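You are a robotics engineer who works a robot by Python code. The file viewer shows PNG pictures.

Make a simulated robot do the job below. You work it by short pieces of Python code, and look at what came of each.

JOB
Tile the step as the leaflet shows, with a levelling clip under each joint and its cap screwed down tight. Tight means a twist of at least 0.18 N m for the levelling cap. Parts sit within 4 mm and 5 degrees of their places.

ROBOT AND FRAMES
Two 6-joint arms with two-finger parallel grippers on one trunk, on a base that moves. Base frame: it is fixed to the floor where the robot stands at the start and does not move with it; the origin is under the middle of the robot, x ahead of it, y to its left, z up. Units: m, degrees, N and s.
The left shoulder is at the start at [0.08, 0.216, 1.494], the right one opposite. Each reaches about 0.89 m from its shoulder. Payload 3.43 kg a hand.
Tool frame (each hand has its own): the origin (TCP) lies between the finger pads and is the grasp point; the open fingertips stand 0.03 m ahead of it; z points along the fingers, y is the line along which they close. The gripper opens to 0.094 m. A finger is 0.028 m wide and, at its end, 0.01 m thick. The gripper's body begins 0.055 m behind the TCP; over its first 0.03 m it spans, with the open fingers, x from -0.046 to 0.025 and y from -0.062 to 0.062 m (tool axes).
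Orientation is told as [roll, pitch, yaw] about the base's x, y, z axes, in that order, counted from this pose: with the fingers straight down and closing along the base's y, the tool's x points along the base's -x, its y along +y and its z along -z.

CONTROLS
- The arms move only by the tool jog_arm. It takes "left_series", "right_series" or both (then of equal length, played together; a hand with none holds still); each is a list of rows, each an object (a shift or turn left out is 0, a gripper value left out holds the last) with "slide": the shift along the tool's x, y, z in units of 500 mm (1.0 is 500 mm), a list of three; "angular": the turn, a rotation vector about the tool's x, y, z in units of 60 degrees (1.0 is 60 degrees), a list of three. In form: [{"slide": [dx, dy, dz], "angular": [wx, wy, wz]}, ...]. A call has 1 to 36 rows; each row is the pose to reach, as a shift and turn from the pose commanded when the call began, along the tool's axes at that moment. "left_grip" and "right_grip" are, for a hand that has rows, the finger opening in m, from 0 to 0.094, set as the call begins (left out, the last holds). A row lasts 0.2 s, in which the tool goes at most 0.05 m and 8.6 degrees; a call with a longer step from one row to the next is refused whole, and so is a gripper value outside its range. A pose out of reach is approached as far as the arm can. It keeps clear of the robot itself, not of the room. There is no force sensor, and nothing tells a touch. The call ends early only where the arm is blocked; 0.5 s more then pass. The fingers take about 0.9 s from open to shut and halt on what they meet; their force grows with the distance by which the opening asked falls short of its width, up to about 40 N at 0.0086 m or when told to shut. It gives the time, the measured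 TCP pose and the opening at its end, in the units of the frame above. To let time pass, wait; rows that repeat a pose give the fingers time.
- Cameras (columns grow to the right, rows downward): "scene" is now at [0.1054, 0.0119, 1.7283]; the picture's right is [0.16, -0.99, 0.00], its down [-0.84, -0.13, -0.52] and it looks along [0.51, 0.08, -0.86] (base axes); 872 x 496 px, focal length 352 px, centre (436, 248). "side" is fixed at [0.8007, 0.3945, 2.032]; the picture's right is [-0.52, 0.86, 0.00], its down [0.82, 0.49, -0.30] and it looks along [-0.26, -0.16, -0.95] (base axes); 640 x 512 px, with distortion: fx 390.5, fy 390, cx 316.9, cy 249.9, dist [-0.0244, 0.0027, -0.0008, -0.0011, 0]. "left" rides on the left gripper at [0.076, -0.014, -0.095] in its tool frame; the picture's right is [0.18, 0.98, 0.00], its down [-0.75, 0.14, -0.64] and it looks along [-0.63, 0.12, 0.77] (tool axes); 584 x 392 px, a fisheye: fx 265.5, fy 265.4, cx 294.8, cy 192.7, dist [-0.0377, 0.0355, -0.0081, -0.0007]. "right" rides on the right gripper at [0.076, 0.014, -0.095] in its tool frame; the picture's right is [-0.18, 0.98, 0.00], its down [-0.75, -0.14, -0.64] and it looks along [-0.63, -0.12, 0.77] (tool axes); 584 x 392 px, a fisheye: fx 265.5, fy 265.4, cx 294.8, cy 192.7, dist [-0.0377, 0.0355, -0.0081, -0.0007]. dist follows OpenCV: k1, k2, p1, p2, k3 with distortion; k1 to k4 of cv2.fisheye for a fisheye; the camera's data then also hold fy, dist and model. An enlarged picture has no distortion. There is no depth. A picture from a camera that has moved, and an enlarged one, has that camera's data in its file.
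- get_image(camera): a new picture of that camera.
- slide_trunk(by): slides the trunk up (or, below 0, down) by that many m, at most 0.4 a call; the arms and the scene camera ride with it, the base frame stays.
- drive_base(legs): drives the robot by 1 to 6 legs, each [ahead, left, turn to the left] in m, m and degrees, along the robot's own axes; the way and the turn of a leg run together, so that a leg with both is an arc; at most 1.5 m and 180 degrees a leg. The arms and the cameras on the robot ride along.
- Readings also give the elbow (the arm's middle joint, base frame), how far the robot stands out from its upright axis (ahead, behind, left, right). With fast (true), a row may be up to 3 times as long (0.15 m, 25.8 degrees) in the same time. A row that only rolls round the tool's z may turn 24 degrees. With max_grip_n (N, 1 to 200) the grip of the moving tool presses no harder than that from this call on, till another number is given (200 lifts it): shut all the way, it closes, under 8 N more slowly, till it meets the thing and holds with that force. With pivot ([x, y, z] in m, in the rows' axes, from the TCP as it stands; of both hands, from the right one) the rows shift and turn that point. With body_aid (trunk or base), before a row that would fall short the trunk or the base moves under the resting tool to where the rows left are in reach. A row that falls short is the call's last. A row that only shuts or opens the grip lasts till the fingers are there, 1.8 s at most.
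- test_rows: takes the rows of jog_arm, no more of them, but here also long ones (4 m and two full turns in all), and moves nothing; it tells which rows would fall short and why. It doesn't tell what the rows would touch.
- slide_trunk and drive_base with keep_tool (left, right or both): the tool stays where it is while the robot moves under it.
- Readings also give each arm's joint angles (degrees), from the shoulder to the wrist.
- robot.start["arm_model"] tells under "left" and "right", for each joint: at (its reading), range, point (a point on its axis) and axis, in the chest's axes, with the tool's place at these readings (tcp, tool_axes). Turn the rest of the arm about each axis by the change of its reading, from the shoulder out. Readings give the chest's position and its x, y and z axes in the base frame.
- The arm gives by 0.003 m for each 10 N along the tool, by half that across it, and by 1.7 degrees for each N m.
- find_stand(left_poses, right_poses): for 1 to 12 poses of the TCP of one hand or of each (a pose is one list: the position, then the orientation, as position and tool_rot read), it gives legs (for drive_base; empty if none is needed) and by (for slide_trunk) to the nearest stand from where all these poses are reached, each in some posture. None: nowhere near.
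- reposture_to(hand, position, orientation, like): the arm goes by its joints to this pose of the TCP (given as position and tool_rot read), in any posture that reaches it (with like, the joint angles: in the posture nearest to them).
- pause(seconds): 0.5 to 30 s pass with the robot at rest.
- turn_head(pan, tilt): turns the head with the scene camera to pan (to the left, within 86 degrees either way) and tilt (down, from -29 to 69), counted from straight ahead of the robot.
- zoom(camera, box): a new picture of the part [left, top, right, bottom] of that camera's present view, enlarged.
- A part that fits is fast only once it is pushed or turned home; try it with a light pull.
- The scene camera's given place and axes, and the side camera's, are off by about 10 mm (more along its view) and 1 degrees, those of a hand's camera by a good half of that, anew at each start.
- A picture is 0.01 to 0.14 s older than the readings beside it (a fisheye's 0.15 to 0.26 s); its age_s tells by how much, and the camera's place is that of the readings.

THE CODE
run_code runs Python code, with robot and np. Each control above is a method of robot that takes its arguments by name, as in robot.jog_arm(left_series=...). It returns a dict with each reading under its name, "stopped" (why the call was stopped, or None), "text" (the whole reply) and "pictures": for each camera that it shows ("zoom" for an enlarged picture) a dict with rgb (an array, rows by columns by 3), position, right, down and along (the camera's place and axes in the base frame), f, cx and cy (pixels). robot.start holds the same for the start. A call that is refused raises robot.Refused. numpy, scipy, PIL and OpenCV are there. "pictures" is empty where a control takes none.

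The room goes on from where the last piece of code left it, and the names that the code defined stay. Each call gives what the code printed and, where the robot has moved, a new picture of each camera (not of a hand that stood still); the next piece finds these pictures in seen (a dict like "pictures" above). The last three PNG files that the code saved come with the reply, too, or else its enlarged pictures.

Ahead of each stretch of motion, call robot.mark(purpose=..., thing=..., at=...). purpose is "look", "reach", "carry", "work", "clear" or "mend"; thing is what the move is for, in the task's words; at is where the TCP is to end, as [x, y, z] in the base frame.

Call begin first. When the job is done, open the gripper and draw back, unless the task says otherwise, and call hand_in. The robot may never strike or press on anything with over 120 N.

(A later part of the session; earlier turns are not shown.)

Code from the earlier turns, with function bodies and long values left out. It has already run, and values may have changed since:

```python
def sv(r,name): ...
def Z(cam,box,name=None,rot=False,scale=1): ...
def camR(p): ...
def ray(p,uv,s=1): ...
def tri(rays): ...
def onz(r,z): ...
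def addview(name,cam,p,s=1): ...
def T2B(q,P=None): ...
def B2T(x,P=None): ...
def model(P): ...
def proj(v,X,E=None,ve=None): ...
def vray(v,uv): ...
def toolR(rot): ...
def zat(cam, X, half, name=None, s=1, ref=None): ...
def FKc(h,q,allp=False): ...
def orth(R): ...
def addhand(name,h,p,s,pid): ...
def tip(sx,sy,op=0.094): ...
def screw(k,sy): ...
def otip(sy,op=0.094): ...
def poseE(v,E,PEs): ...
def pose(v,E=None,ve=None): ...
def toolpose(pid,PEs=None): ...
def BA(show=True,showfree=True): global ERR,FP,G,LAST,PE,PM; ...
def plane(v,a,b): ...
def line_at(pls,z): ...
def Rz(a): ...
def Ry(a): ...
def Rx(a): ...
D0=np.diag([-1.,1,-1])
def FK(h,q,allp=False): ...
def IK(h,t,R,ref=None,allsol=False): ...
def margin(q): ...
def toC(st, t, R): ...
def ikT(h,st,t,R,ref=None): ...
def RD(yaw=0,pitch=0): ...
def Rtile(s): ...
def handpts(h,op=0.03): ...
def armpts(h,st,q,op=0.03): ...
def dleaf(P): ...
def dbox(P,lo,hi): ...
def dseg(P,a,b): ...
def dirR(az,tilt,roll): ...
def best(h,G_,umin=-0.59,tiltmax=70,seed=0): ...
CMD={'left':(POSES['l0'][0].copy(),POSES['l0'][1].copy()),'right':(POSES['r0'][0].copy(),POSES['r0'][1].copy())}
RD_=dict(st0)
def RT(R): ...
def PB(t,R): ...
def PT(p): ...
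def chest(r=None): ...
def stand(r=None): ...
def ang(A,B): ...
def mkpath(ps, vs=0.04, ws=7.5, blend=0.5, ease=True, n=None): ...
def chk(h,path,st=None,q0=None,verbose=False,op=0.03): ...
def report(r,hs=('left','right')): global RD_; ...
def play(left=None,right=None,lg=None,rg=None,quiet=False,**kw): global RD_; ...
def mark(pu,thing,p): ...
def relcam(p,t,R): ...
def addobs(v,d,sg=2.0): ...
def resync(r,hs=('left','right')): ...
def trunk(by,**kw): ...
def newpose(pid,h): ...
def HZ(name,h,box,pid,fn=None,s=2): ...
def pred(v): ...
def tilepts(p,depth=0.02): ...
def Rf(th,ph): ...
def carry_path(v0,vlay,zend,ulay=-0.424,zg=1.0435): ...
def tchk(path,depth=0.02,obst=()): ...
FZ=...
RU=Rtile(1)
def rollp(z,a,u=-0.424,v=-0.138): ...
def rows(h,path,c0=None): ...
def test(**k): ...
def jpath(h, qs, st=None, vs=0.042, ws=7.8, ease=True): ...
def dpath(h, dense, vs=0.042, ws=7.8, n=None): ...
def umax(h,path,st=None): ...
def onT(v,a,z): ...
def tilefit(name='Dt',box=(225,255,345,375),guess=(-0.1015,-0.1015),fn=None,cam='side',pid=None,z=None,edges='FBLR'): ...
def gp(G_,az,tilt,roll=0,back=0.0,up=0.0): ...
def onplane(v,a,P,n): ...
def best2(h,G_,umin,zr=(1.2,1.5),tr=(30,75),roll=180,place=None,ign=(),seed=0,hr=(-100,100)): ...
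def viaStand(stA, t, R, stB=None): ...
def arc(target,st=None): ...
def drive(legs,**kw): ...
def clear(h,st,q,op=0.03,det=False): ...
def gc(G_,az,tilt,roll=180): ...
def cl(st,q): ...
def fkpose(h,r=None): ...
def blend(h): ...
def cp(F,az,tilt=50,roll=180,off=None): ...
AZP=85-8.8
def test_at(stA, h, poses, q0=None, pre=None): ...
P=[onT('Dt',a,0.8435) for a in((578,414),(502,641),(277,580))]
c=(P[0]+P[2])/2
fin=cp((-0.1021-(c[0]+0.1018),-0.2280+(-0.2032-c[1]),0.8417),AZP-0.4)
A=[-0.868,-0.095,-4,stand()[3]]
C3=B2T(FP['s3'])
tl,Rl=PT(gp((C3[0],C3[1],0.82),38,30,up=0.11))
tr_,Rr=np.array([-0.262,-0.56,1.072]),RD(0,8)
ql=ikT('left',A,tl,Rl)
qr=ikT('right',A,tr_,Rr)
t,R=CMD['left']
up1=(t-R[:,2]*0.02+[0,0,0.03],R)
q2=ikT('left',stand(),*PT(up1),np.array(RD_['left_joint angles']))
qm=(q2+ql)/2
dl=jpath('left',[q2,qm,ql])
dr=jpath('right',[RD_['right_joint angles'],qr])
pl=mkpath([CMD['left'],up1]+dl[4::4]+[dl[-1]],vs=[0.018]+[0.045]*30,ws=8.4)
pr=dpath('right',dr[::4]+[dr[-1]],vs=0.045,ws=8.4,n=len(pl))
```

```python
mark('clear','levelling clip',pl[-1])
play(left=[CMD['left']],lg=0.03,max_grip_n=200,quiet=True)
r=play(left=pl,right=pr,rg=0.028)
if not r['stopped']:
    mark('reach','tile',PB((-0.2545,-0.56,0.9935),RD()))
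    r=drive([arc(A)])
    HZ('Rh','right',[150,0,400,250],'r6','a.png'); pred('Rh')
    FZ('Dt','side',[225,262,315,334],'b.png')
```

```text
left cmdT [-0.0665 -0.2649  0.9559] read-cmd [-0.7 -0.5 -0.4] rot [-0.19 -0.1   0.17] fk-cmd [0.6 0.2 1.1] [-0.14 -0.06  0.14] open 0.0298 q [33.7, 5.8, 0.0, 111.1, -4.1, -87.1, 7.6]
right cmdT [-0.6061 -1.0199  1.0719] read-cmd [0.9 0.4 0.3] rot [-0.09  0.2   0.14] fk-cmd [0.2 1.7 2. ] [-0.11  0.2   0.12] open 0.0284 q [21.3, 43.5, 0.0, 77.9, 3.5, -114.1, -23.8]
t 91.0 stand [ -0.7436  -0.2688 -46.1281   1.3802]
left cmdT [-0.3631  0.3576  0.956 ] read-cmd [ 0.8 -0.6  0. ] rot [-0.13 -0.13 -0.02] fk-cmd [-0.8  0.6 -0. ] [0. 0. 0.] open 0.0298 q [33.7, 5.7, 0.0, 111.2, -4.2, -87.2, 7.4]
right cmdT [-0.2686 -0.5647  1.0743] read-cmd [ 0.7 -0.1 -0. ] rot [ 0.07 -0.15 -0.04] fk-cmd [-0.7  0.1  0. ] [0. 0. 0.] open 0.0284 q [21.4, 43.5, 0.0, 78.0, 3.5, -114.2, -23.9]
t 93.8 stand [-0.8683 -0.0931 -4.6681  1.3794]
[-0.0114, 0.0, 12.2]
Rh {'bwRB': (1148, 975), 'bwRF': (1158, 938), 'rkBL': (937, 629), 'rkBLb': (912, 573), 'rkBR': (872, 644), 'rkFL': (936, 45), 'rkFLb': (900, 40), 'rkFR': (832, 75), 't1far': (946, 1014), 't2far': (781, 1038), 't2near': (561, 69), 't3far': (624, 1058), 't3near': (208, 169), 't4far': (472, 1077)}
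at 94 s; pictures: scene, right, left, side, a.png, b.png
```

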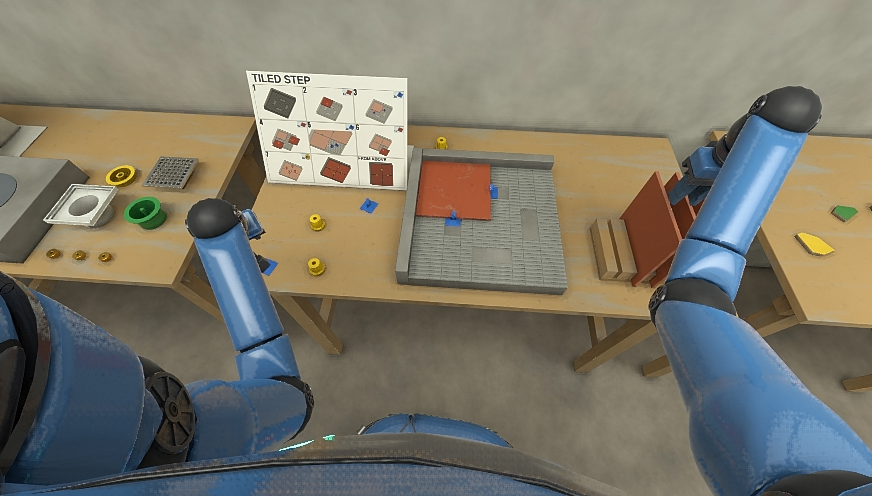

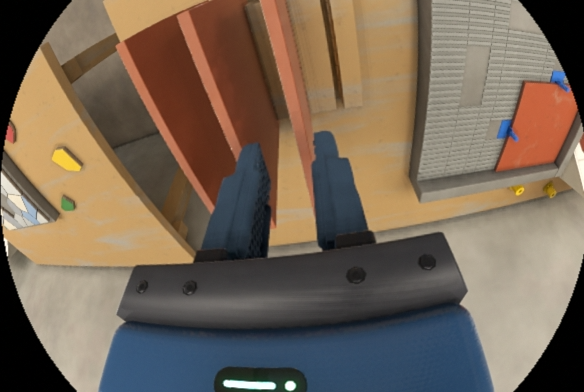

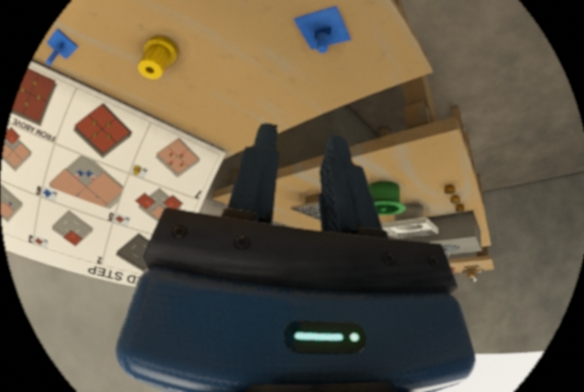

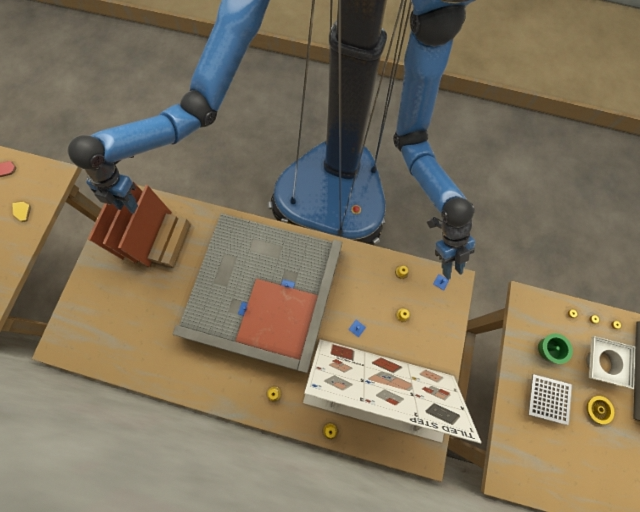

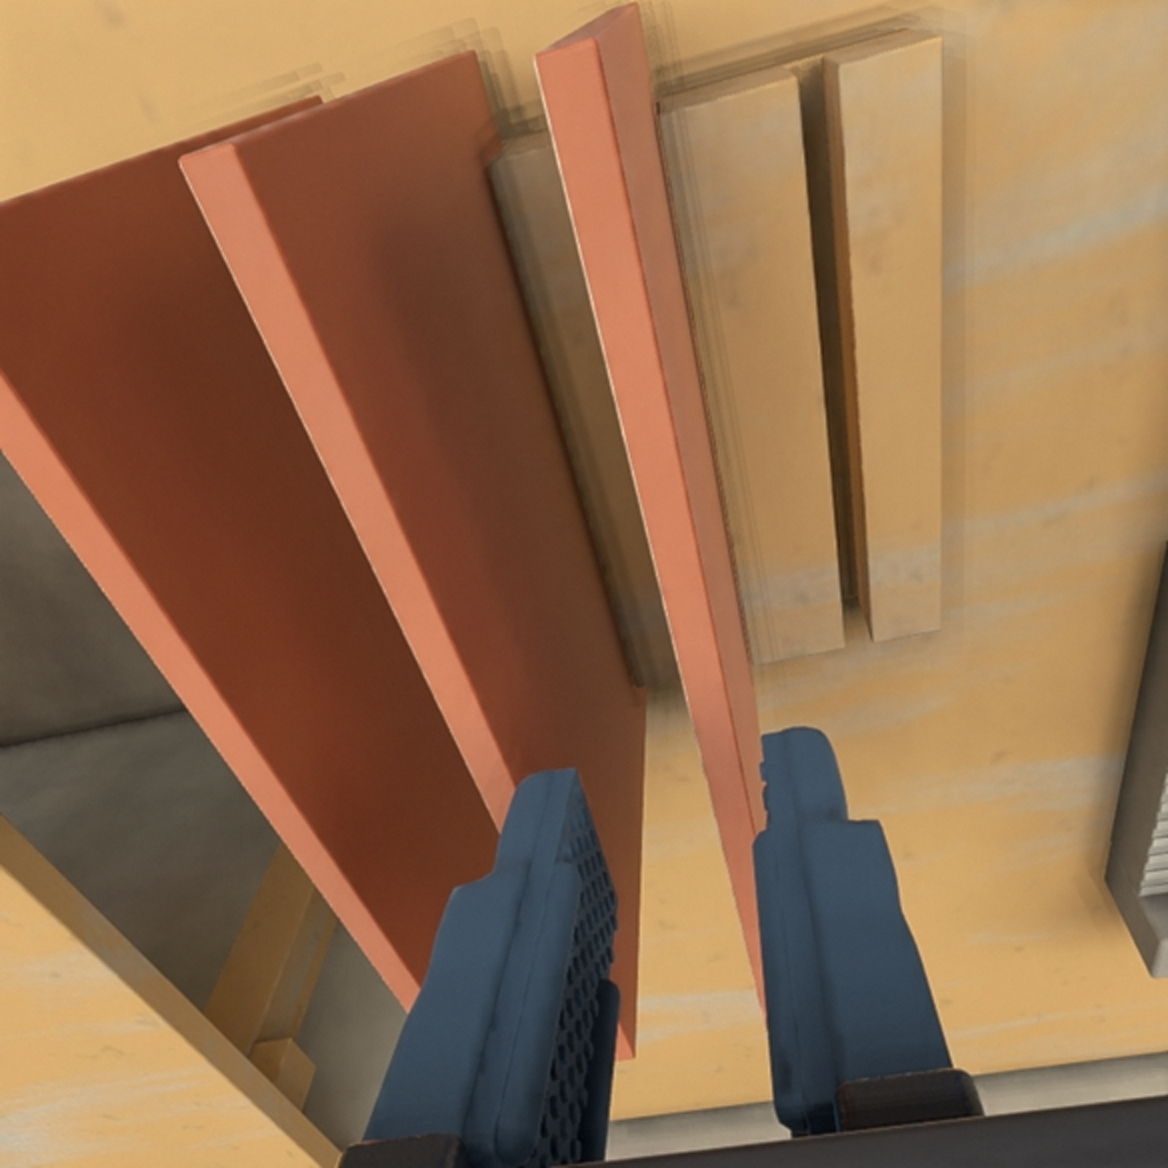

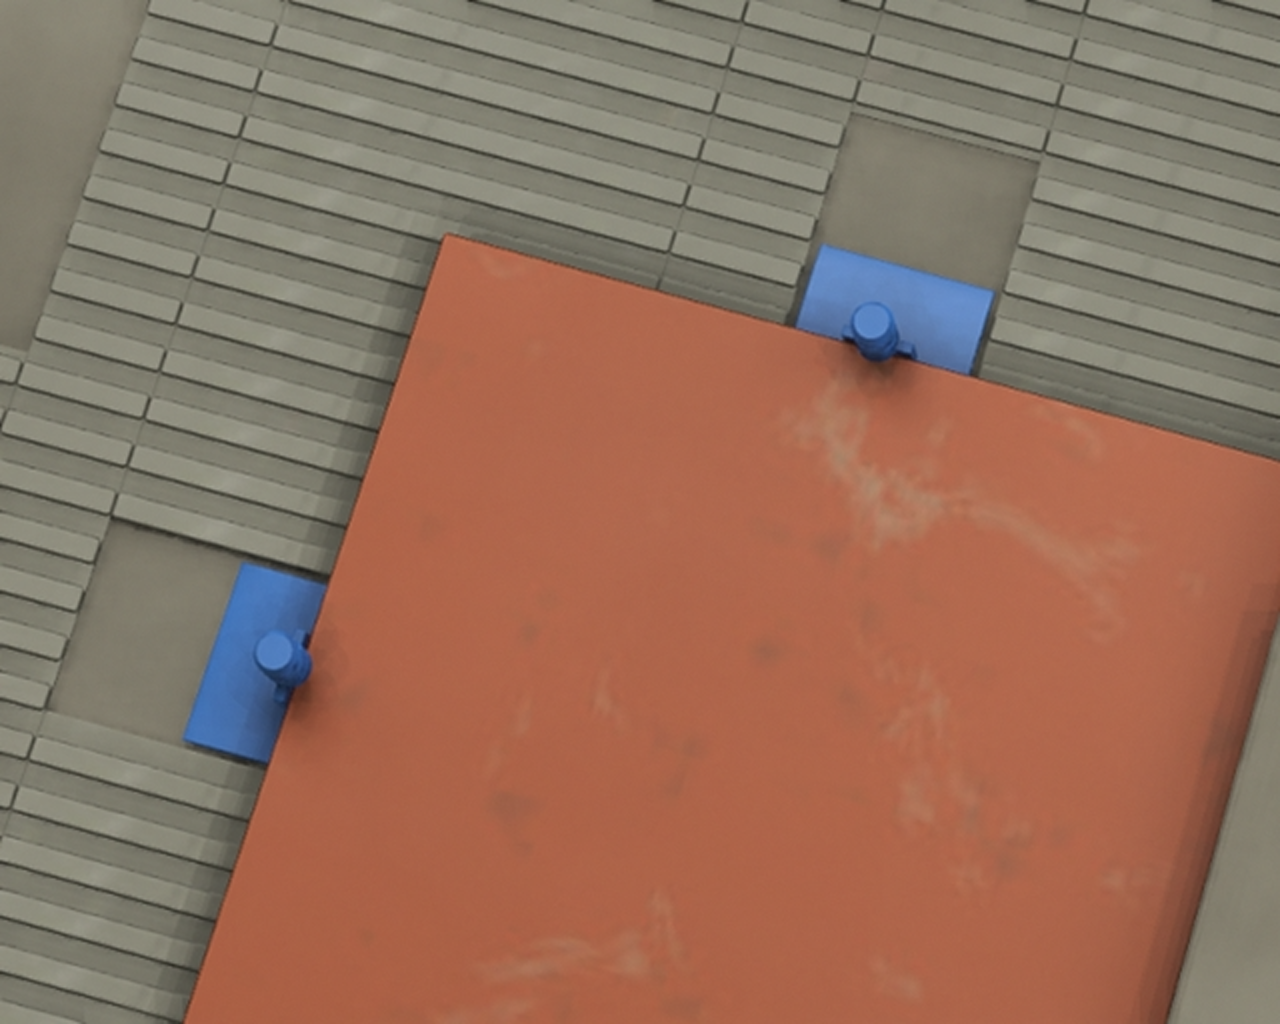

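```python
def Ru(th,ph): return Rz(-th)@Rx(ph)@D0
def lay_path(v0,vlay,zend=0.862,ulay=-0.424,zg=1.047,mid=None):
    st=stand(); vm=lambda f:v0+(vlay-v0)*f
    q0=ikT('right',st,(-0.2545,v0,zg),RD(),np.array([15,50,0,60,0,-110,-20]))
    qa=ikT('right',st,(-0.266,v0+0.035,zg),Ru(8,11),q0)
    qb=ikT('right',st,(-0.325,vm(0.38),1.02),Ru(40,42),qa)
    qe=[ikT('right',st,t,R,np.array([-40,0,0,80,45,40,45])) for t,R in(((ulay+0.006,vm(0.93),zend+0.05),Ru(87,86)),((ulay,vlay,zend),RU))]
    if qe[0][5]<0: qe[0]=None
    qs=[q0,qa,qb]+[q for q in qe if q is not None]
    return qs
def tileclear(path,obst,depth=0.02,verbose=False):
    out=[]
    for t,R in path:
        X=np.array([B2T(t+R@np.array([x,0,z-depth])) for x in np.linspace(-0.1,0.1,11) for z in np.linspace(0,0.2,11)])
        d={'bed':dbox(X,(-0.383,-0.383,0),(0,0,0.8445)).min(),'kerb':dbox(X,(-0.383,0,0),(0.03,0.03,0.873)).min(),'rack':dbox(X,(-0.334,-0.69,0),(-0.174,-0.484,0.849)).min()}
        for k,(a,b) in obst.items(): d[k]=dbox(X,a,b).min()
        out.append({k:round(float(v)-0.004,3) for k,v in d.items()})
        if verbose: print(B2T(t).round(3),'x tilt',round(float(np.degrees(np.arcsin(R[2,0])))),out[-1])
    return out
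OB={'t1':((-0.2015,-0.2015,0),(0,0,0.853)),'sL':((-0.208,-0.11,0),(-0.198,-0.093,0.876)),'sB':((-0.11,-0.208,0),(-0.093,-0.198,0.876)),'next':((-0.355,-0.61,0),(-0.154,-0.602,1.012))}
g2=PB((-0.2545,-0.5602,0.9945),RD())
qs=lay_path(-0.5602,-0.3095); print(np.array(qs).round(0))
dense=jpath('right',qs)
path=mkpath([g2]+dense[::3]+[dense[-1]],vs=[0.018]+[0.035]*40,ws=6.5)
chk('right',path,verbose=True); tileclear(path,OB,verbose=True)
test(right=[g2]+path)
```

```text
62.   -0. -110.  -24.]
[-0.256 -0.555  1.047] [  19.   48.    0.   64.    1. -113.  -23.]
[-0.261 -0.539  1.048] [  20.   47.    0.   66.    7. -115.  -17.]
[-0.266 -0.525  1.047] [  20.   45.    0.   69.   12. -117.  -12.]
[-0.27  -0.514  1.046] [  21.   43.    0.   72.   18. -116.   -6.]
[-0.275 -0.506  1.045] [  23.   40.    0.   77.   24. -115.   -1.]
[-0.283 -0.498  1.044] [  24.   37.    0.   81.   29. -114.    4.]
[-0.293 -0.49   1.042] [  25.   33.    0.   86.   34. -113.    8.]
[-0.304 -0.482  1.04 ] [  27.   29.    0.   90.   39. -111.   13.]
[-0.315 -0.473  1.034] [  28.   26.    0.   93.   42. -108.   18.]
[-0.323 -0.466  1.022] [  28.   23.    0.   95.   43. -106.   23.]
[-0.329 -0.461  1.006] [  28.   20.    0.   96.   43. -104.   28.]
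[-0.334 -0.458  0.989] [  28.   18.    0.   96.   42. -101.   33.]
[-0.338 -0.456  0.972] [ 28.  15.   0.  97.  40. -98.  38.]
[-0.341 -0.455  0.955] [ 27.  13.   0.  97.  38. -94.  43.]
[-0.345 -0.456  0.938] [ 27.  11.   0.  98.  36. -91.  47.]
[-0.349 -0.458  0.922] [ 26.   9.   0.  98.  33. -87.  52.]
[-0.353 -0.461  0.906] [ 26.   7.   0.  98.  30. -83.  57.]
[-0.358 -0.466  0.891] [ 25.   4.   0.  99.  26. -78.  62.]
[-0.364 -0.471  0.877] [ 24.   2.   0.  99.  22. -73.  67.]
[-0.37  -0.477  0.865] [ 23.   0.   0.  99.  18. -68.  73.]
[-0.377 -0.483  0.855] [ 22.  -2.   0.  99.  13. -62.  79.]
[-0.385 -0.489  0.849] [ 21.  -5.   0. 100.   7. -56.  85.]
[-0.391 -0.494  0.846] [ 19.  -7.   0. 100.   1. -49.  91.]
[-0.397 -0.495  0.847] [ 18. -10.   0. 100.  -5. -41.  98.]
[-0.402 -0.491  0.853] [ 16. -12.   0. 100. -12. -33. 104.]
[-0.404 -0.481  0.862] [ 14. -15.   0. 101. -19. -26. 111.]
[-0.405 -0.465  0.872] [ 12. -17.   0. 101. -25. -18. 117.]
[-0.407 -0.445  0.881] [ 11. -19.   0. 101. -31. -11. 122.]
[-0.408 -0.421  0.889] [  9. -21.   0. 101. -35.  -5. 125.]
[-0.411 -0.395  0.896] [  7. -22.   0. 101. -51.   1. 140.]
[-0.414 -0.368  0.902] [  5. -23.   0. 101. -47.   7. 136.]
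[-0.417 -0.34   0.909] [  4. -24.   0. 101. -49.  12. 137.]
[-0.419 -0.311  0.913] [  1. -24.   0. 100. -46.  16. 134.]
[-0.426 -0.295  0.896] [ -3. -23.   0.  94. -24.  22. 114.]
[-0.425 -0.305  0.871] [ -6. -22.   0.  88.  -3.  24.  93.]
[-0.424 -0.31   0.862] [ -6. -21.   0.  86.   4.  25.  87.]
right rows 39 margin -1.6 max dq 22 {'leaf': 0.455, 'wall': 0.435, 'kerb': 0.244, 'strut': 0.577, 'k4': 0.684, 'rack': -0.008, 'elbow-bed': 0.145, 'k3': 0.542} end q [ -6. -21.   0.  86.   4.  25.  87.]
[-0.254 -0.56   1.   ] x tilt 0 {'bed': 0.173, 'kerb': 0.556, 'rack': -0.004, 't1': 0.355, 'sL': 0.446, 'sB': 0.351, 'next': 0.038}
[-0.254 -0.56   1.017] x tilt 0 {'bed': 0.173, 'kerb': 0.556, 'rack': -0.004, 't1': 0.355, 'sL': 0.446, 'sB': 0.351, 'next': 0.038}
[-0.254 -0.56   1.034] x tilt 0 {'bed': 0.174, 'kerb': 0.556, 'rack': 0.001, 't1': 0.355, 'sL': 0.446, 'sB': 0.351, 'next': 0.038}
[-0.256 -0.555  1.047] x tilt 0 {'bed': 0.163, 'kerb': 0.545, 'rack': 0.014, 't1': 0.346, 'sL': 0.437, 'sB': 0.344, 'next': 0.042}
[-0.261 -0.539  1.048] x tilt 0 {'bed': 0.127, 'kerb': 0.508, 'rack': 0.016, 't1': 0.318, 'sL': 0.408, 'sB': 0.319, 'next': 0.055}
[-0.266 -0.525  1.047] x tilt 0 {'bed': 0.092, 'kerb': 0.472, 'rack': 0.018, 't1': 0.291, 'sL': 0.38, 'sB': 0.297, 'next': 0.064}
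[-0.27  -0.514  1.046] x tilt -2 {'bed': 0.064, 'kerb': 0.442, 'rack': 0.023, 't1': 0.267, 'sL': 0.355, 'sB': 0.28, 'next': 0.07}
[-0.275 -0.506  1.045] x tilt -4 {'bed': 0.041, 'kerb': 0.415, 'rack': 0.032, 't1': 0.246, 'sL': 0.331, 'sB': 0.264, 'next': 0.073}
[-0.283 -0.498  1.044] x tilt -5 {'bed': 0.027, 'kerb': 0.39, 'rack': 0.045, 't1': 0.225, 'sL': 0.307, 'sB': 0.25, 'next': 0.076}
[-0.293 -0.49   1.042] x tilt -6 {'bed': 0.03, 'kerb': 0.367, 'rack': 0.057, 't1': 0.206, 'sL': 0.284, 'sB': 0.237, 'next': 0.077}
[-0.304 -0.482  1.04 ] x tilt -5 {'bed': 0.036, 'kerb': 0.344, 'rack': 0.065, 't1': 0.189, 'sL': 0.263, 'sB': 0.226, 'next': 0.076}
[-0.315 -0.473  1.034] x tilt -4 {'bed': 0.04, 'kerb': 0.324, 'rack': 0.065, 't1': 0.174, 'sL': 0.244, 'sB': 0.217, 'next': 0.072}
[-0.323 -0.466  1.022] x tilt 0 {'bed': 0.038, 'kerb': 0.307, 'rack': 0.056, 't1': 0.162, 'sL': 0.228, 'sB': 0.212, 'next': 0.063}
[-0.329 -0.461  1.006] x tilt 3 {'bed': 0.023, 'kerb': 0.296, 'rack': 0.043, 't1': 0.152, 'sL': 0.217, 'sB': 0.21, 'next': 0.057}
[-0.334 -0.458  0.989] x tilt 6 {'bed': 0.005, 'kerb': 0.29, 'rack': 0.026, 't1': 0.143, 'sL': 0.208, 'sB': 0.208, 'next': 0.054}
[-0.338 -0.456  0.972] x tilt 9 {'bed': -0.004, 'kerb': 0.287, 'rack': 0.007, 't1': 0.134, 'sL': 0.202, 'sB': 0.206, 'next': 0.051}
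[-0.341 -0.455  0.955] x tilt 10 {'bed': -0.004, 'kerb': 0.289, 'rack': -0.004, 't1': 0.128, 'sL': 0.2, 'sB': 0.202, 'next': 0.047}
[-0.345 -0.456  0.938] x tilt 12 {'bed': -0.004, 'kerb': 0.294, 'rack': -0.004, 't1': 0.125, 'sL': 0.2, 'sB': 0.195, 'next': 0.043}
[-0.349 -0.458  0.922] x tilt 12 {'bed': -0.004, 'kerb': 0.303, 'rack': -0.004, 't1': 0.126, 'sL': 0.205, 'sB': 0.191, 'next': 0.039}
[-0.353 -0.461  0.906] x tilt 12 {'bed': -0.004, 'kerb': 0.315, 'rack': -0.004, 't1': 0.132, 'sL': 0.214, 'sB': 0.19, 'next': 0.035}
[-0.358 -0.466  0.891] x tilt 11 {'bed': -0.004, 'kerb': 0.331, 'rack': -0.004, 't1': 0.142, 'sL': 0.227, 'sB': 0.193, 'next': 0.032}
[-0.364 -0.471  0.877] x tilt 10 {'bed': -0.004, 'kerb': 0.351, 'rack': -0.004, 't1': 0.158, 'sL': 0.245, 'sB': 0.201, 'next': 0.031}
[-0.37  -0.477  0.865] x tilt 8 {'bed': -0.004, 'kerb': 0.373, 'rack': -0.004, 't1': 0.177, 'sL': 0.266, 'sB': 0.214, 'next': 0.024}
[-0.377 -0.483  0.855] x tilt 6 {'bed': 0.003, 'kerb': 0.382, 'rack': -0.004, 't1': 0.2, 'sL': 0.29, 'sB': 0.231, 'next': 0.005}
[-0.385 -0.489  0.849] x tilt 4 {'bed': 0.012, 'kerb': 0.388, 'rack': -0.004, 't1': 0.223, 'sL': 0.309, 'sB': 0.25, 'next': -0.004}
[-0.391 -0.494  0.846] x tilt 2 {'bed': 0.016, 'kerb': 0.393, 'rack': -0.004, 't1': 0.238, 'sL': 0.321, 'sB': 0.268, 'next': -0.004}
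[-0.397 -0.495  0.847] x tilt 1 {'bed': 0.019, 'kerb': 0.395, 'rack': -0.004, 't1': 0.246, 'sL': 0.325, 'sB': 0.281, 'next': -0.004}
[-0.402 -0.491  0.853] x tilt 0 {'bed': 0.018, 'kerb': 0.391, 'rack': -0.004, 't1': 0.246, 'sL': 0.323, 'sB': 0.284, 'next': -0.004}
[-0.404 -0.481  0.862] x tilt 0 {'bed': 0.015, 'kerb': 0.38, 'rack': -0.004, 't1': 0.238, 'sL': 0.316, 'sB': 0.275, 'next': -0.004}
[-0.405 -0.465  0.872] x tilt 0 {'bed': 0.009, 'kerb': 0.363, 'rack': -0.004, 't1': 0.221, 'sL': 0.302, 'sB': 0.255, 'next': -0.004}
[-0.407 -0.445  0.881] x tilt 0 {'bed': 0.002, 'kerb': 0.341, 'rack': -0.004, 't1': 0.197, 'sL': 0.28, 'sB': 0.225, 'next': -0.002}
[-0.408 -0.421  0.889] x tilt 0 {'bed': -0.002, 'kerb': 0.316, 'rack': -0.004, 't1': 0.165, 'sL': 0.251, 'sB': 0.191, 'next': 0.032}
[-0.411 -0.395  0.896] x tilt 0 {'bed': 0.015, 'kerb': 0.291, 'rack': 0.011, 't1': 0.127, 'sL': 0.215, 'sB': 0.159, 'next': 0.071}
[-0.414 -0.368  0.902] x tilt 0 {'bed': 0.03, 'kerb': 0.266, 'rack': 0.026, 't1': 0.087, 'sL': 0.172, 'sB': 0.136, 'next': 0.114}
[-0.417 -0.34   0.909] x tilt 0 {'bed': 0.044, 'kerb': 0.235, 'rack': 0.06, 't1': 0.062, 'sL': 0.129, 'sB': 0.129, 'next': 0.159}
[-0.419 -0.311  0.913] x tilt 0 {'bed': 0.057, 'kerb': 0.191, 'rack': 0.098, 't1': 0.069, 'sL': 0.094, 'sB': 0.138, 'next': 0.192}
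[-0.426 -0.295  0.896] x tilt 1 {'bed': 0.046, 'kerb': 0.171, 'rack': 0.106, 't1': 0.068, 'sL': 0.081, 'sB': 0.142, 'next': 0.21}
[-0.425 -0.305  0.871] x tilt 0 {'bed': 0.022, 'kerb': 0.195, 'rack': 0.081, 't1': 0.048, 'sL': 0.094, 'sB': 0.135, 'next': 0.195}
[-0.424 -0.31   0.862] x tilt 0 {'bed': 0.014, 'kerb': 0.206, 'rack': 0.071, 't1': 0.04, 'sL': 0.102, 'sB': 0.13, 'next': 0.188}
Traceback (most recent call last):
  File "code68", line 27, in <module>
    test(right=[g2]+path)
    ~~~~^^^^^^^^^^^^^^^^^
  File "code28", line 10, in test
    t=robot.test_rows(**{h+'_series':rows(h,p) for h,p in k.items()})['text']; print(t); return t.startswith('every')
      ~~~~~~~~~~~~~~~^^^^^^^^^^^^^^^^^^^^^^^^^^^^^^^^^^^^^^^^^^^^^^^^
Refused: the rows must be a list of 1 to 36 entries
at 94 s; pictures: none, as the robot has not moved
```

```python
from scipy.interpolate import PchipInterpolator
from scipy.optimize import brentq
def curve(W,n=90):
    W=np.array(W,float); d=np.maximum(np.linalg.norm(np.diff(W[:,:3],axis=0),axis=1)/0.035,np.linalg.norm(np.diff(W[:,3:],axis=0),axis=1)/6.5)
    k=np.concatenate([[0],np.cumsum(d)]); f=PchipInterpolator(k,W)
    return [(x[:3],Ru(x[3],x[4])) for x in f(np.linspace(0,k[-1],n))]
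def miss(cv,st=None):
    st=st or stand(); w=[]
    for t,R in cv:
        q=ikT('right',st,t,R); w.append([q[5]*np.cos(np.radians(q[4])),q[5]*np.sin(np.radians(q[4]))])
    w=np.array(w); i=int(np.clip(np.argmin(np.linalg.norm(w,axis=1)),1,len(w)-2)); d=w[i+1]-w[i-1]
    return (w[i,0]*d[1]-w[i,1]*d[0])/np.linalg.norm(d)
def WR(lam,v0,vl,zend=0.862,zg=1.047):
    return [(-0.2545,v0,zg,0,0),(-0.245,v0+0.085,zg+0.002,20,10),(-0.275,v0*0.25+vl*0.75,1.042,55,28),(-0.36,vl-0.02+lam,1.0,82,52),(-0.412,vl+lam*0.6,0.925,89,78),(-0.424,vl,zend,90,90)]
def tune(Wf,lo,hi):
    ls=np.linspace(lo,hi,9); ms=[miss(curve(Wf(l))) for l in ls]; print(np.round(ms,1))
    for a,b,ma,mb in zip(ls,ls[1:],ms,ms[1:]):
        if ma*mb<=0: return brentq(lambda l:miss(curve(Wf(l))),a,b,xtol=1e-5)
Wf=lambda l:WR(l,-0.5602,-0.3095)
lam=tune(Wf,-0.06,0.06); print(lam)
cv=[PB(*x) for x in curve(Wf(lam))]
path=mkpath([g2]+cv,vs=[0.018]+[0.035]*89,ws=6.5,blend=0.3)
chk('right',path,verbose=True); o=tileclear(path,OB); print({k:min(x[k] for x in o[3:]) for k in o[0]})
test(right=[g2]+path)
```

```text
[ 8.1  6.1  4.1  2.  -0.1 -2.6 -5.  -7.5 -9.7]
-0.0005490550381884918
[-0.254 -0.56   1.001] [  19.   46.    0.   59.   -0. -105.  -24.]
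[-0.254 -0.56   1.017] [  19.   47.    0.   61.   -0. -108.  -24.]
[-0.254 -0.56   1.035] [  19.   48.    0.   62.   -0. -110.  -24.]
[-0.253 -0.552  1.047] [  19.   48.    0.   64.    1. -112.  -21.]
[-0.249 -0.526  1.048] [  17.   48.    0.   65.    4. -114.  -13.]
[-0.246 -0.502  1.049] [  16.   46.    0.   68.    7. -115.   -5.]
[-0.245 -0.479  1.049] [  15.   45.    0.   70.   10. -115.    4.]
[-0.246 -0.459  1.049] [  14.   43.    0.   74.   13. -115.   12.]
[-0.248 -0.44   1.048] [  13.   40.    0.   79.   16. -114.   20.]
[-0.253 -0.421  1.047] [  12.   37.    0.   83.   18. -113.   28.]
[-0.258 -0.404  1.046] [  11.   34.    0.   89.   20. -112.   35.]
[-0.265 -0.389  1.045] [  10.   30.    0.   94.   21. -110.   42.]
[-0.272 -0.376  1.043] [  10.   26.    0.   99.   21. -107.   48.]
[-0.281 -0.366  1.04 ] [   9.   22.    0.  104.   22. -103.   54.]
[-0.293 -0.358  1.036] [  8.  18.   0. 109.  21. -99.  59.]
[-0.308 -0.35   1.029] [  7.  12.   0. 114.  19. -93.  64.]
[-0.325 -0.343  1.022] [  6.   6.   0. 119.  18. -87.  68.]
[-0.342 -0.337  1.012] [  5.  -0.   0. 122.  15. -78.  72.]
[-0.359 -0.331  1.001] [  3.  -7.   0. 124.  13. -67.  75.]
[-0.374 -0.324  0.987] [  1. -13.   0. 124.  12. -55.  77.]
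[-0.387 -0.318  0.972] [ -1. -19.   0. 122.  11. -41.  79.]
[-0.399 -0.313  0.953] [ -3. -23.   0. 118.   9. -26.  81.]
[-0.409 -0.31   0.932] [ -5. -25.   0. 112.   7. -11.  83.]
[-0.417 -0.31   0.905] [ -6. -25.   0. 102.   5.   5.  85.]
[-0.422 -0.31   0.874] [ -6. -22.   0.  91.   4.  19.  86.]
[-0.424 -0.309  0.862] [ -6. -21.   0.  86.   4.  25.  87.]
right rows 26 margin -0.1 max dq 19 {'leaf': 0.459, 'wall': 0.428, 'kerb': 0.244, 'strut': 0.533, 'k4': 0.65, 'rack': -0.008, 'elbow-bed': 0.204, 'k3': 0.493} end q [ -6. -21.   0.  86.   4.  25.  87.]
{'bed': 0.013, 'kerb': 0.203, 'rack': 0.014, 't1': 0.04, 'sL': 0.097, 'sB': 0.119, 'next': 0.043}
every row is in reach
at 94 s; pictures: scene, side
```

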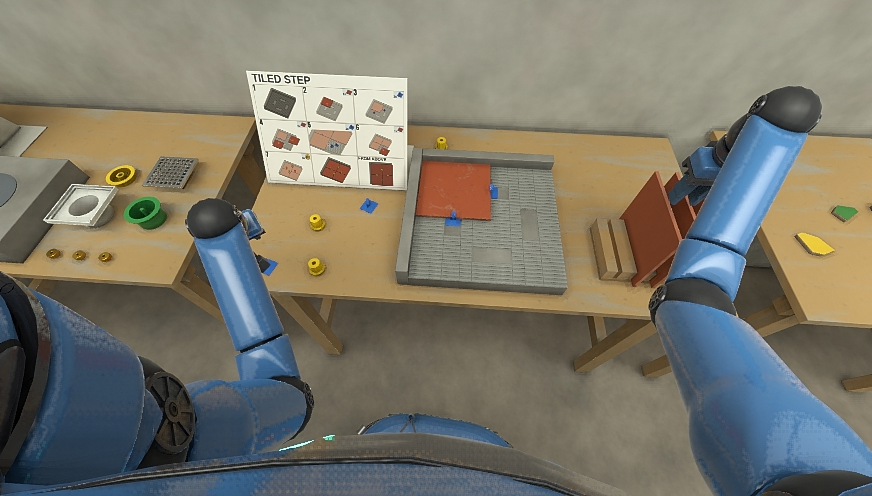

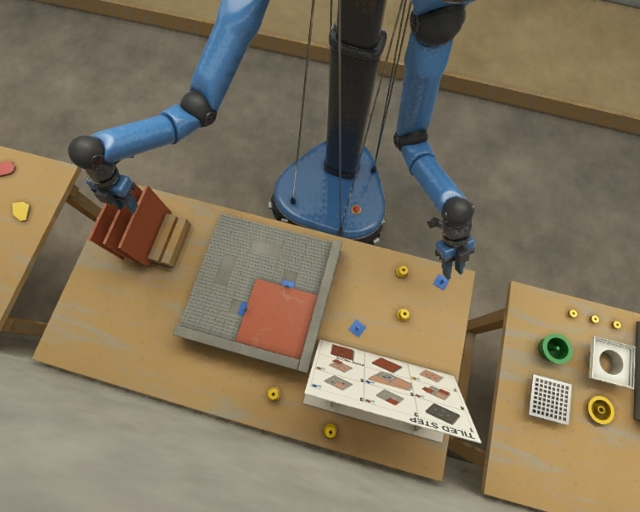

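```python
import inspect
print(len(path), PT(path[0]), PT(path[-1]))
```

```text
26 (array([-0.2545, -0.5602,  1.0005]), array([[-1., -0.,  0.],
       [-0.,  1.,  0.],
       [ 0.,  0., -1.]])) (array([-0.424 , -0.3095,  0.862 ]), array([[-0.,  0.,  1.],
       [ 1.,  0.,  0.],
       [-0.,  1., -0.]]))
at 94 s; pictures: none, as the robot has not moved
```

```python
print(PT(CMD['right'])[0], RD_['right_joint angles'])
from PIL import Image
for c in ['scene','side','right']:
    p=robot.get_image(camera=c)['pictures'][c]
    Image.fromarray(p['rgb']).save(c+'.png')
for p in path: print(PT(p)[0].round(3), PT(p)[1][:,2].round(2))
```

```text
[-0.2686 -0.5647  1.0743] [21.4, 43.5, 0.0, 78.0, 3.5, -114.2, -23.9]
[-0.254 -0.56   1.001] [ 0.  0. -1.]
[-0.254 -0.56   1.017] [ 0.  0. -1.]
[-0.254 -0.56   1.035] [ 0.  0. -1.]
[-0.253 -0.552  1.047] [ 0.    0.01 -1.  ]
[-0.249 -0.526  1.048] [ 0.01  0.06 -1.  ]
[-0.246 -0.502  1.049] [ 0.03  0.11 -0.99]
[-0.245 -0.479  1.049] [ 0.05  0.15 -0.99]
[-0.246 -0.459  1.049] [ 0.09  0.19 -0.98]
[-0.248 -0.44   1.048] [ 0.13  0.22 -0.97]
[-0.253 -0.421  1.047] [ 0.18  0.25 -0.95]
[-0.258 -0.404  1.046] [ 0.23  0.26 -0.94]
[-0.265 -0.389  1.045] [ 0.29  0.27 -0.92]
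[-0.272 -0.376  1.043] [ 0.36  0.27 -0.89]
[-0.281 -0.366  1.04 ] [ 0.43  0.26 -0.86]
[-0.293 -0.358  1.036] [ 0.5   0.25 -0.83]
[-0.308 -0.35   1.029] [ 0.57  0.22 -0.79]
[-0.325 -0.343  1.022] [ 0.64  0.19 -0.75]
[-0.342 -0.337  1.012] [ 0.71  0.15 -0.69]
[-0.359 -0.331  1.001] [ 0.78  0.11 -0.62]
[-0.374 -0.324  0.987] [ 0.84  0.08 -0.54]
[-0.387 -0.318  0.972] [ 0.89  0.06 -0.44]
[-0.399 -0.313  0.953] [ 0.94  0.04 -0.35]
[-0.409 -0.31   0.932] [ 0.97  0.02 -0.24]
[-0.417 -0.31   0.905] [ 0.99  0.01 -0.13]
[-0.422 -0.31   0.874] [ 1.    0.   -0.03]
[-0.424 -0.309  0.862] [ 1.  0. -0.]
at 94 s; pictures: scene.png, side.png, right.png
```

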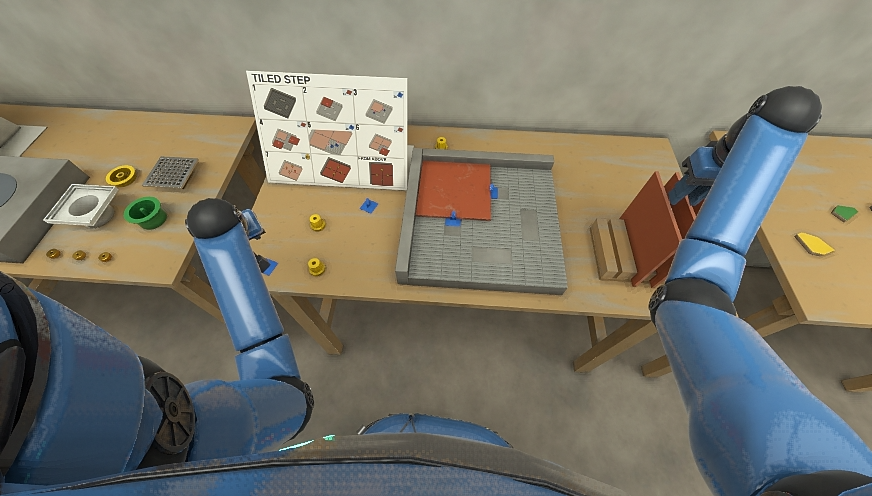

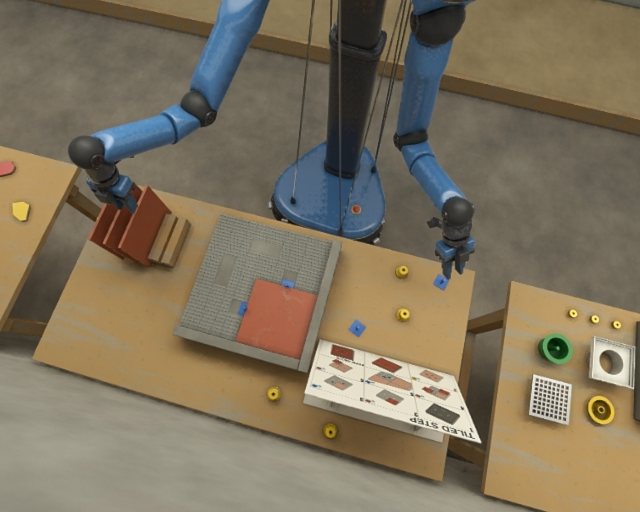

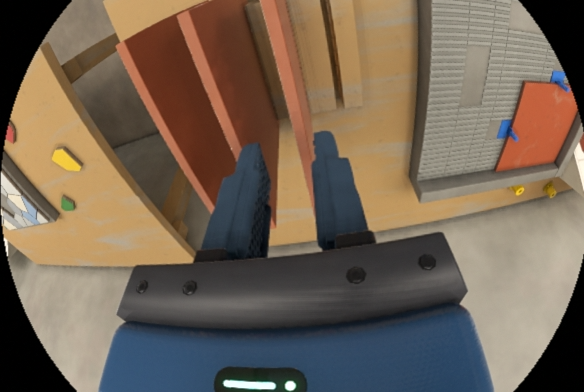

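```python
g2=PB((-0.2545,-0.5602,0.9945),RD())
pa=mkpath([CMD['right'],PB((-0.2545,-0.5602,1.048),RD()),g2],vs=[0.025,0.022],ws=6,blend=0.4)
for p in pa: print(PT(p)[0].round(4))
if test(right=pa):
    mark('reach','tile',g2); play(right=pa,quiet=True); play(right=[g2],rg=0.0)
```

```text
[-0.2656 -0.5638  1.0687]
[-0.2577 -0.5612  1.0535]
[-0.2545 -0.5602  1.0359]
[-0.2545 -0.5602  1.0176]
[-0.2545 -0.5602  1.0007]
[-0.2545 -0.5602  0.9945]
every row is in reach
right cmdT [-0.2545 -0.5602  0.9945] read-cmd [ 0.9  0.6 -0.2] rot [ 0.   -0.2   0.14] fk-cmd [ 0.2  0.1 -1.4] [-0.13 -0.04  0.09] open 0.0122 q [19.2, 45.8, 0.0, 58.9, -0.1, -104.6, -24.0]
t 96.2 stand [-0.8667 -0.0945 -4.6805  1.3792]
at 96 s; pictures: scene, right, side
```

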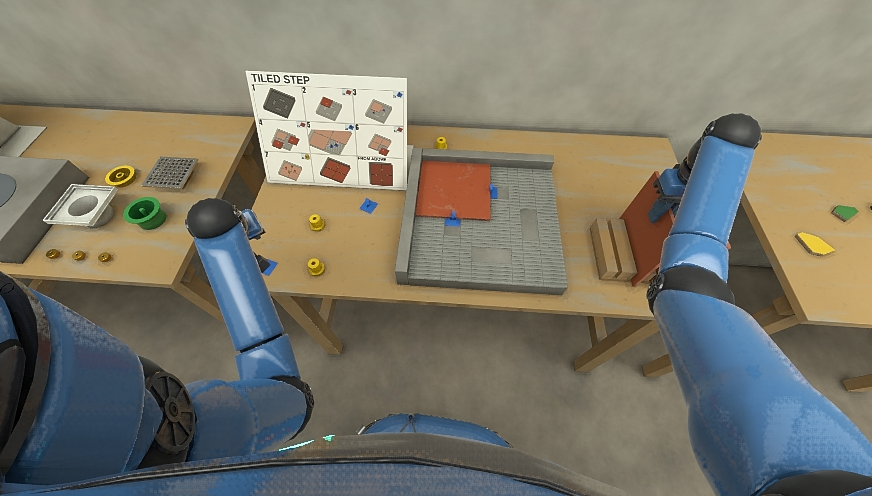

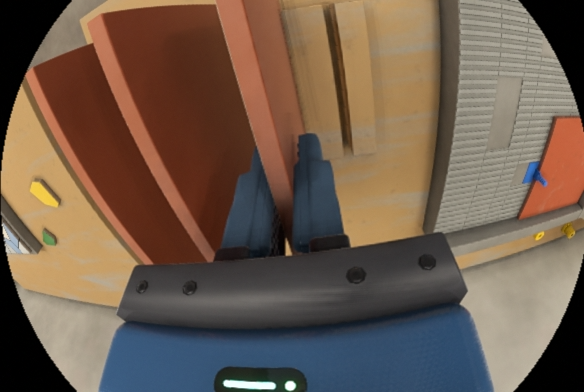

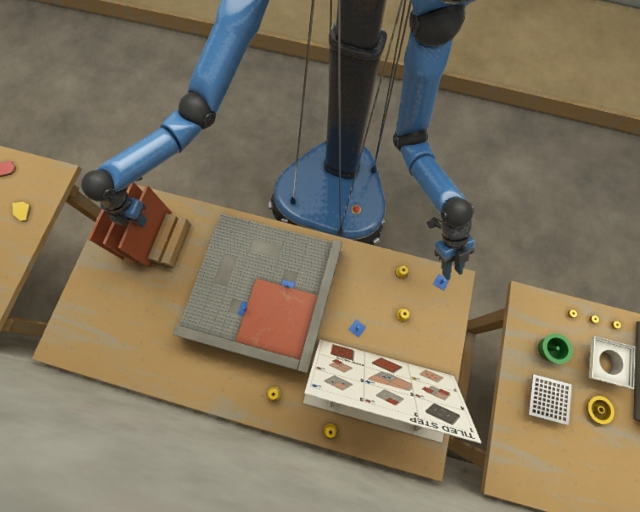

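```python
print(OB)
tc=tileclear(path,OB)
print({k:min(d[k] for d in tc[3:]) for k in tc[0]})
if test(right=path):
    mark('carry','tile',PB((-0.421,-0.3095,0.8487),RU)); r=play(right=path)
    FZ('Dtmp','side',[150,170,370,390],'b.png')
```

```text
{'t1': ((-0.2015, -0.2015, 0), (0, 0, 0.853)), 'sL': ((-0.208, -0.11, 0), (-0.198, -0.093, 0.876)), 'sB': ((-0.11, -0.208, 0), (-0.093, -0.198, 0.876)), 'next': ((-0.355, -0.61, 0), (-0.154, -0.602, 1.012))}
{'bed': 0.013, 'kerb': 0.203, 'rack': 0.014, 't1': 0.04, 'sL': 0.097, 'sB': 0.119, 'next': 0.043}
every row is in reach
right cmdT [-0.424  -0.3095  0.862 ] read-cmd [ 1.9  0.1 -2.5] rot [0.3  0.7  0.24] fk-cmd [ 0.4 -0.4 -1.2] [0.21 0.77 0.29] open 0.0123 q [-6.3, -21.4, 0.0, 87.0, 3.3, 23.7, 87.2]
t 102.0 stand [-0.8663 -0.0946 -4.6805  1.3792]
at 102 s; pictures: scene, right, side, b.png
```

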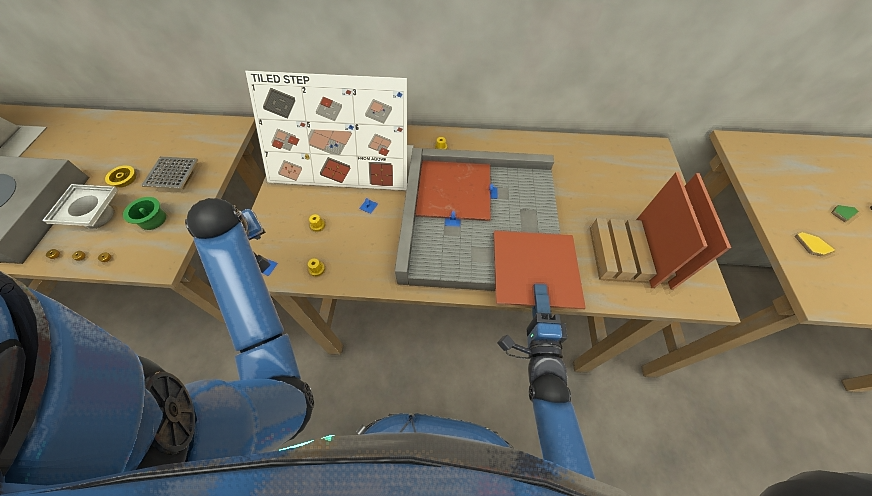

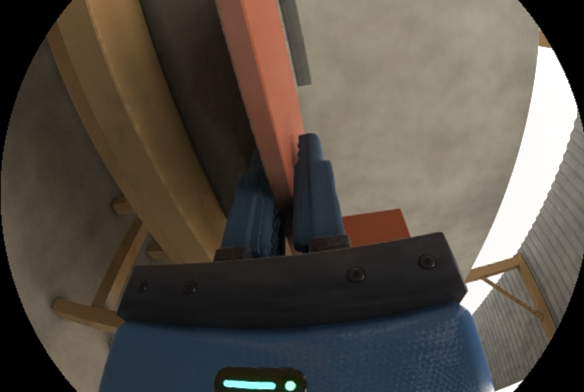

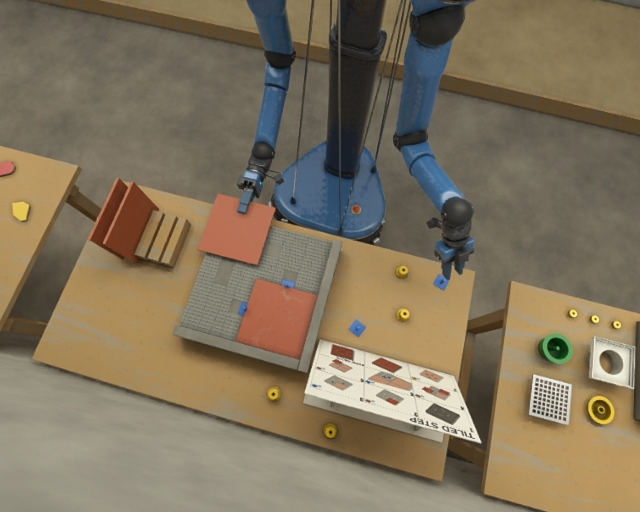

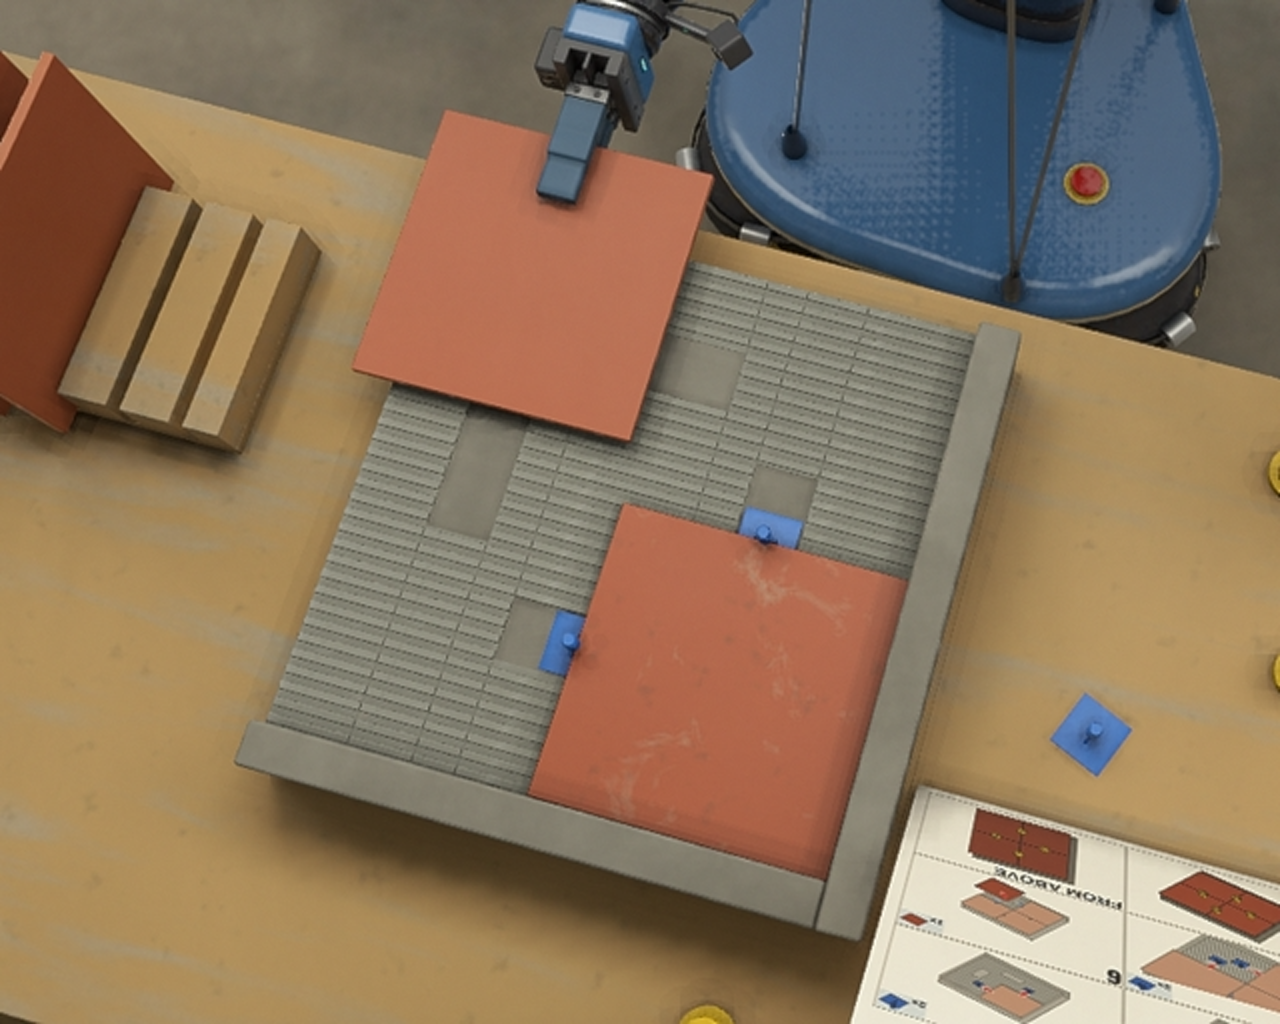

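```python
r=tilefit('Dt',box=(180,175,300,285),guess=(-0.3415,-0.3095),fn='b.png',z=0.8635)
```

```text
Dt {'F': (-0.4418, 0.36, 19), 'B': (-0.241, 0.43, 24), 'L': (-0.2094, 0.57, 24), 'R': (-0.4096, 0.37, 22)} centre [-0.3414, -0.3095]
at 102 s; pictures: b.png
```

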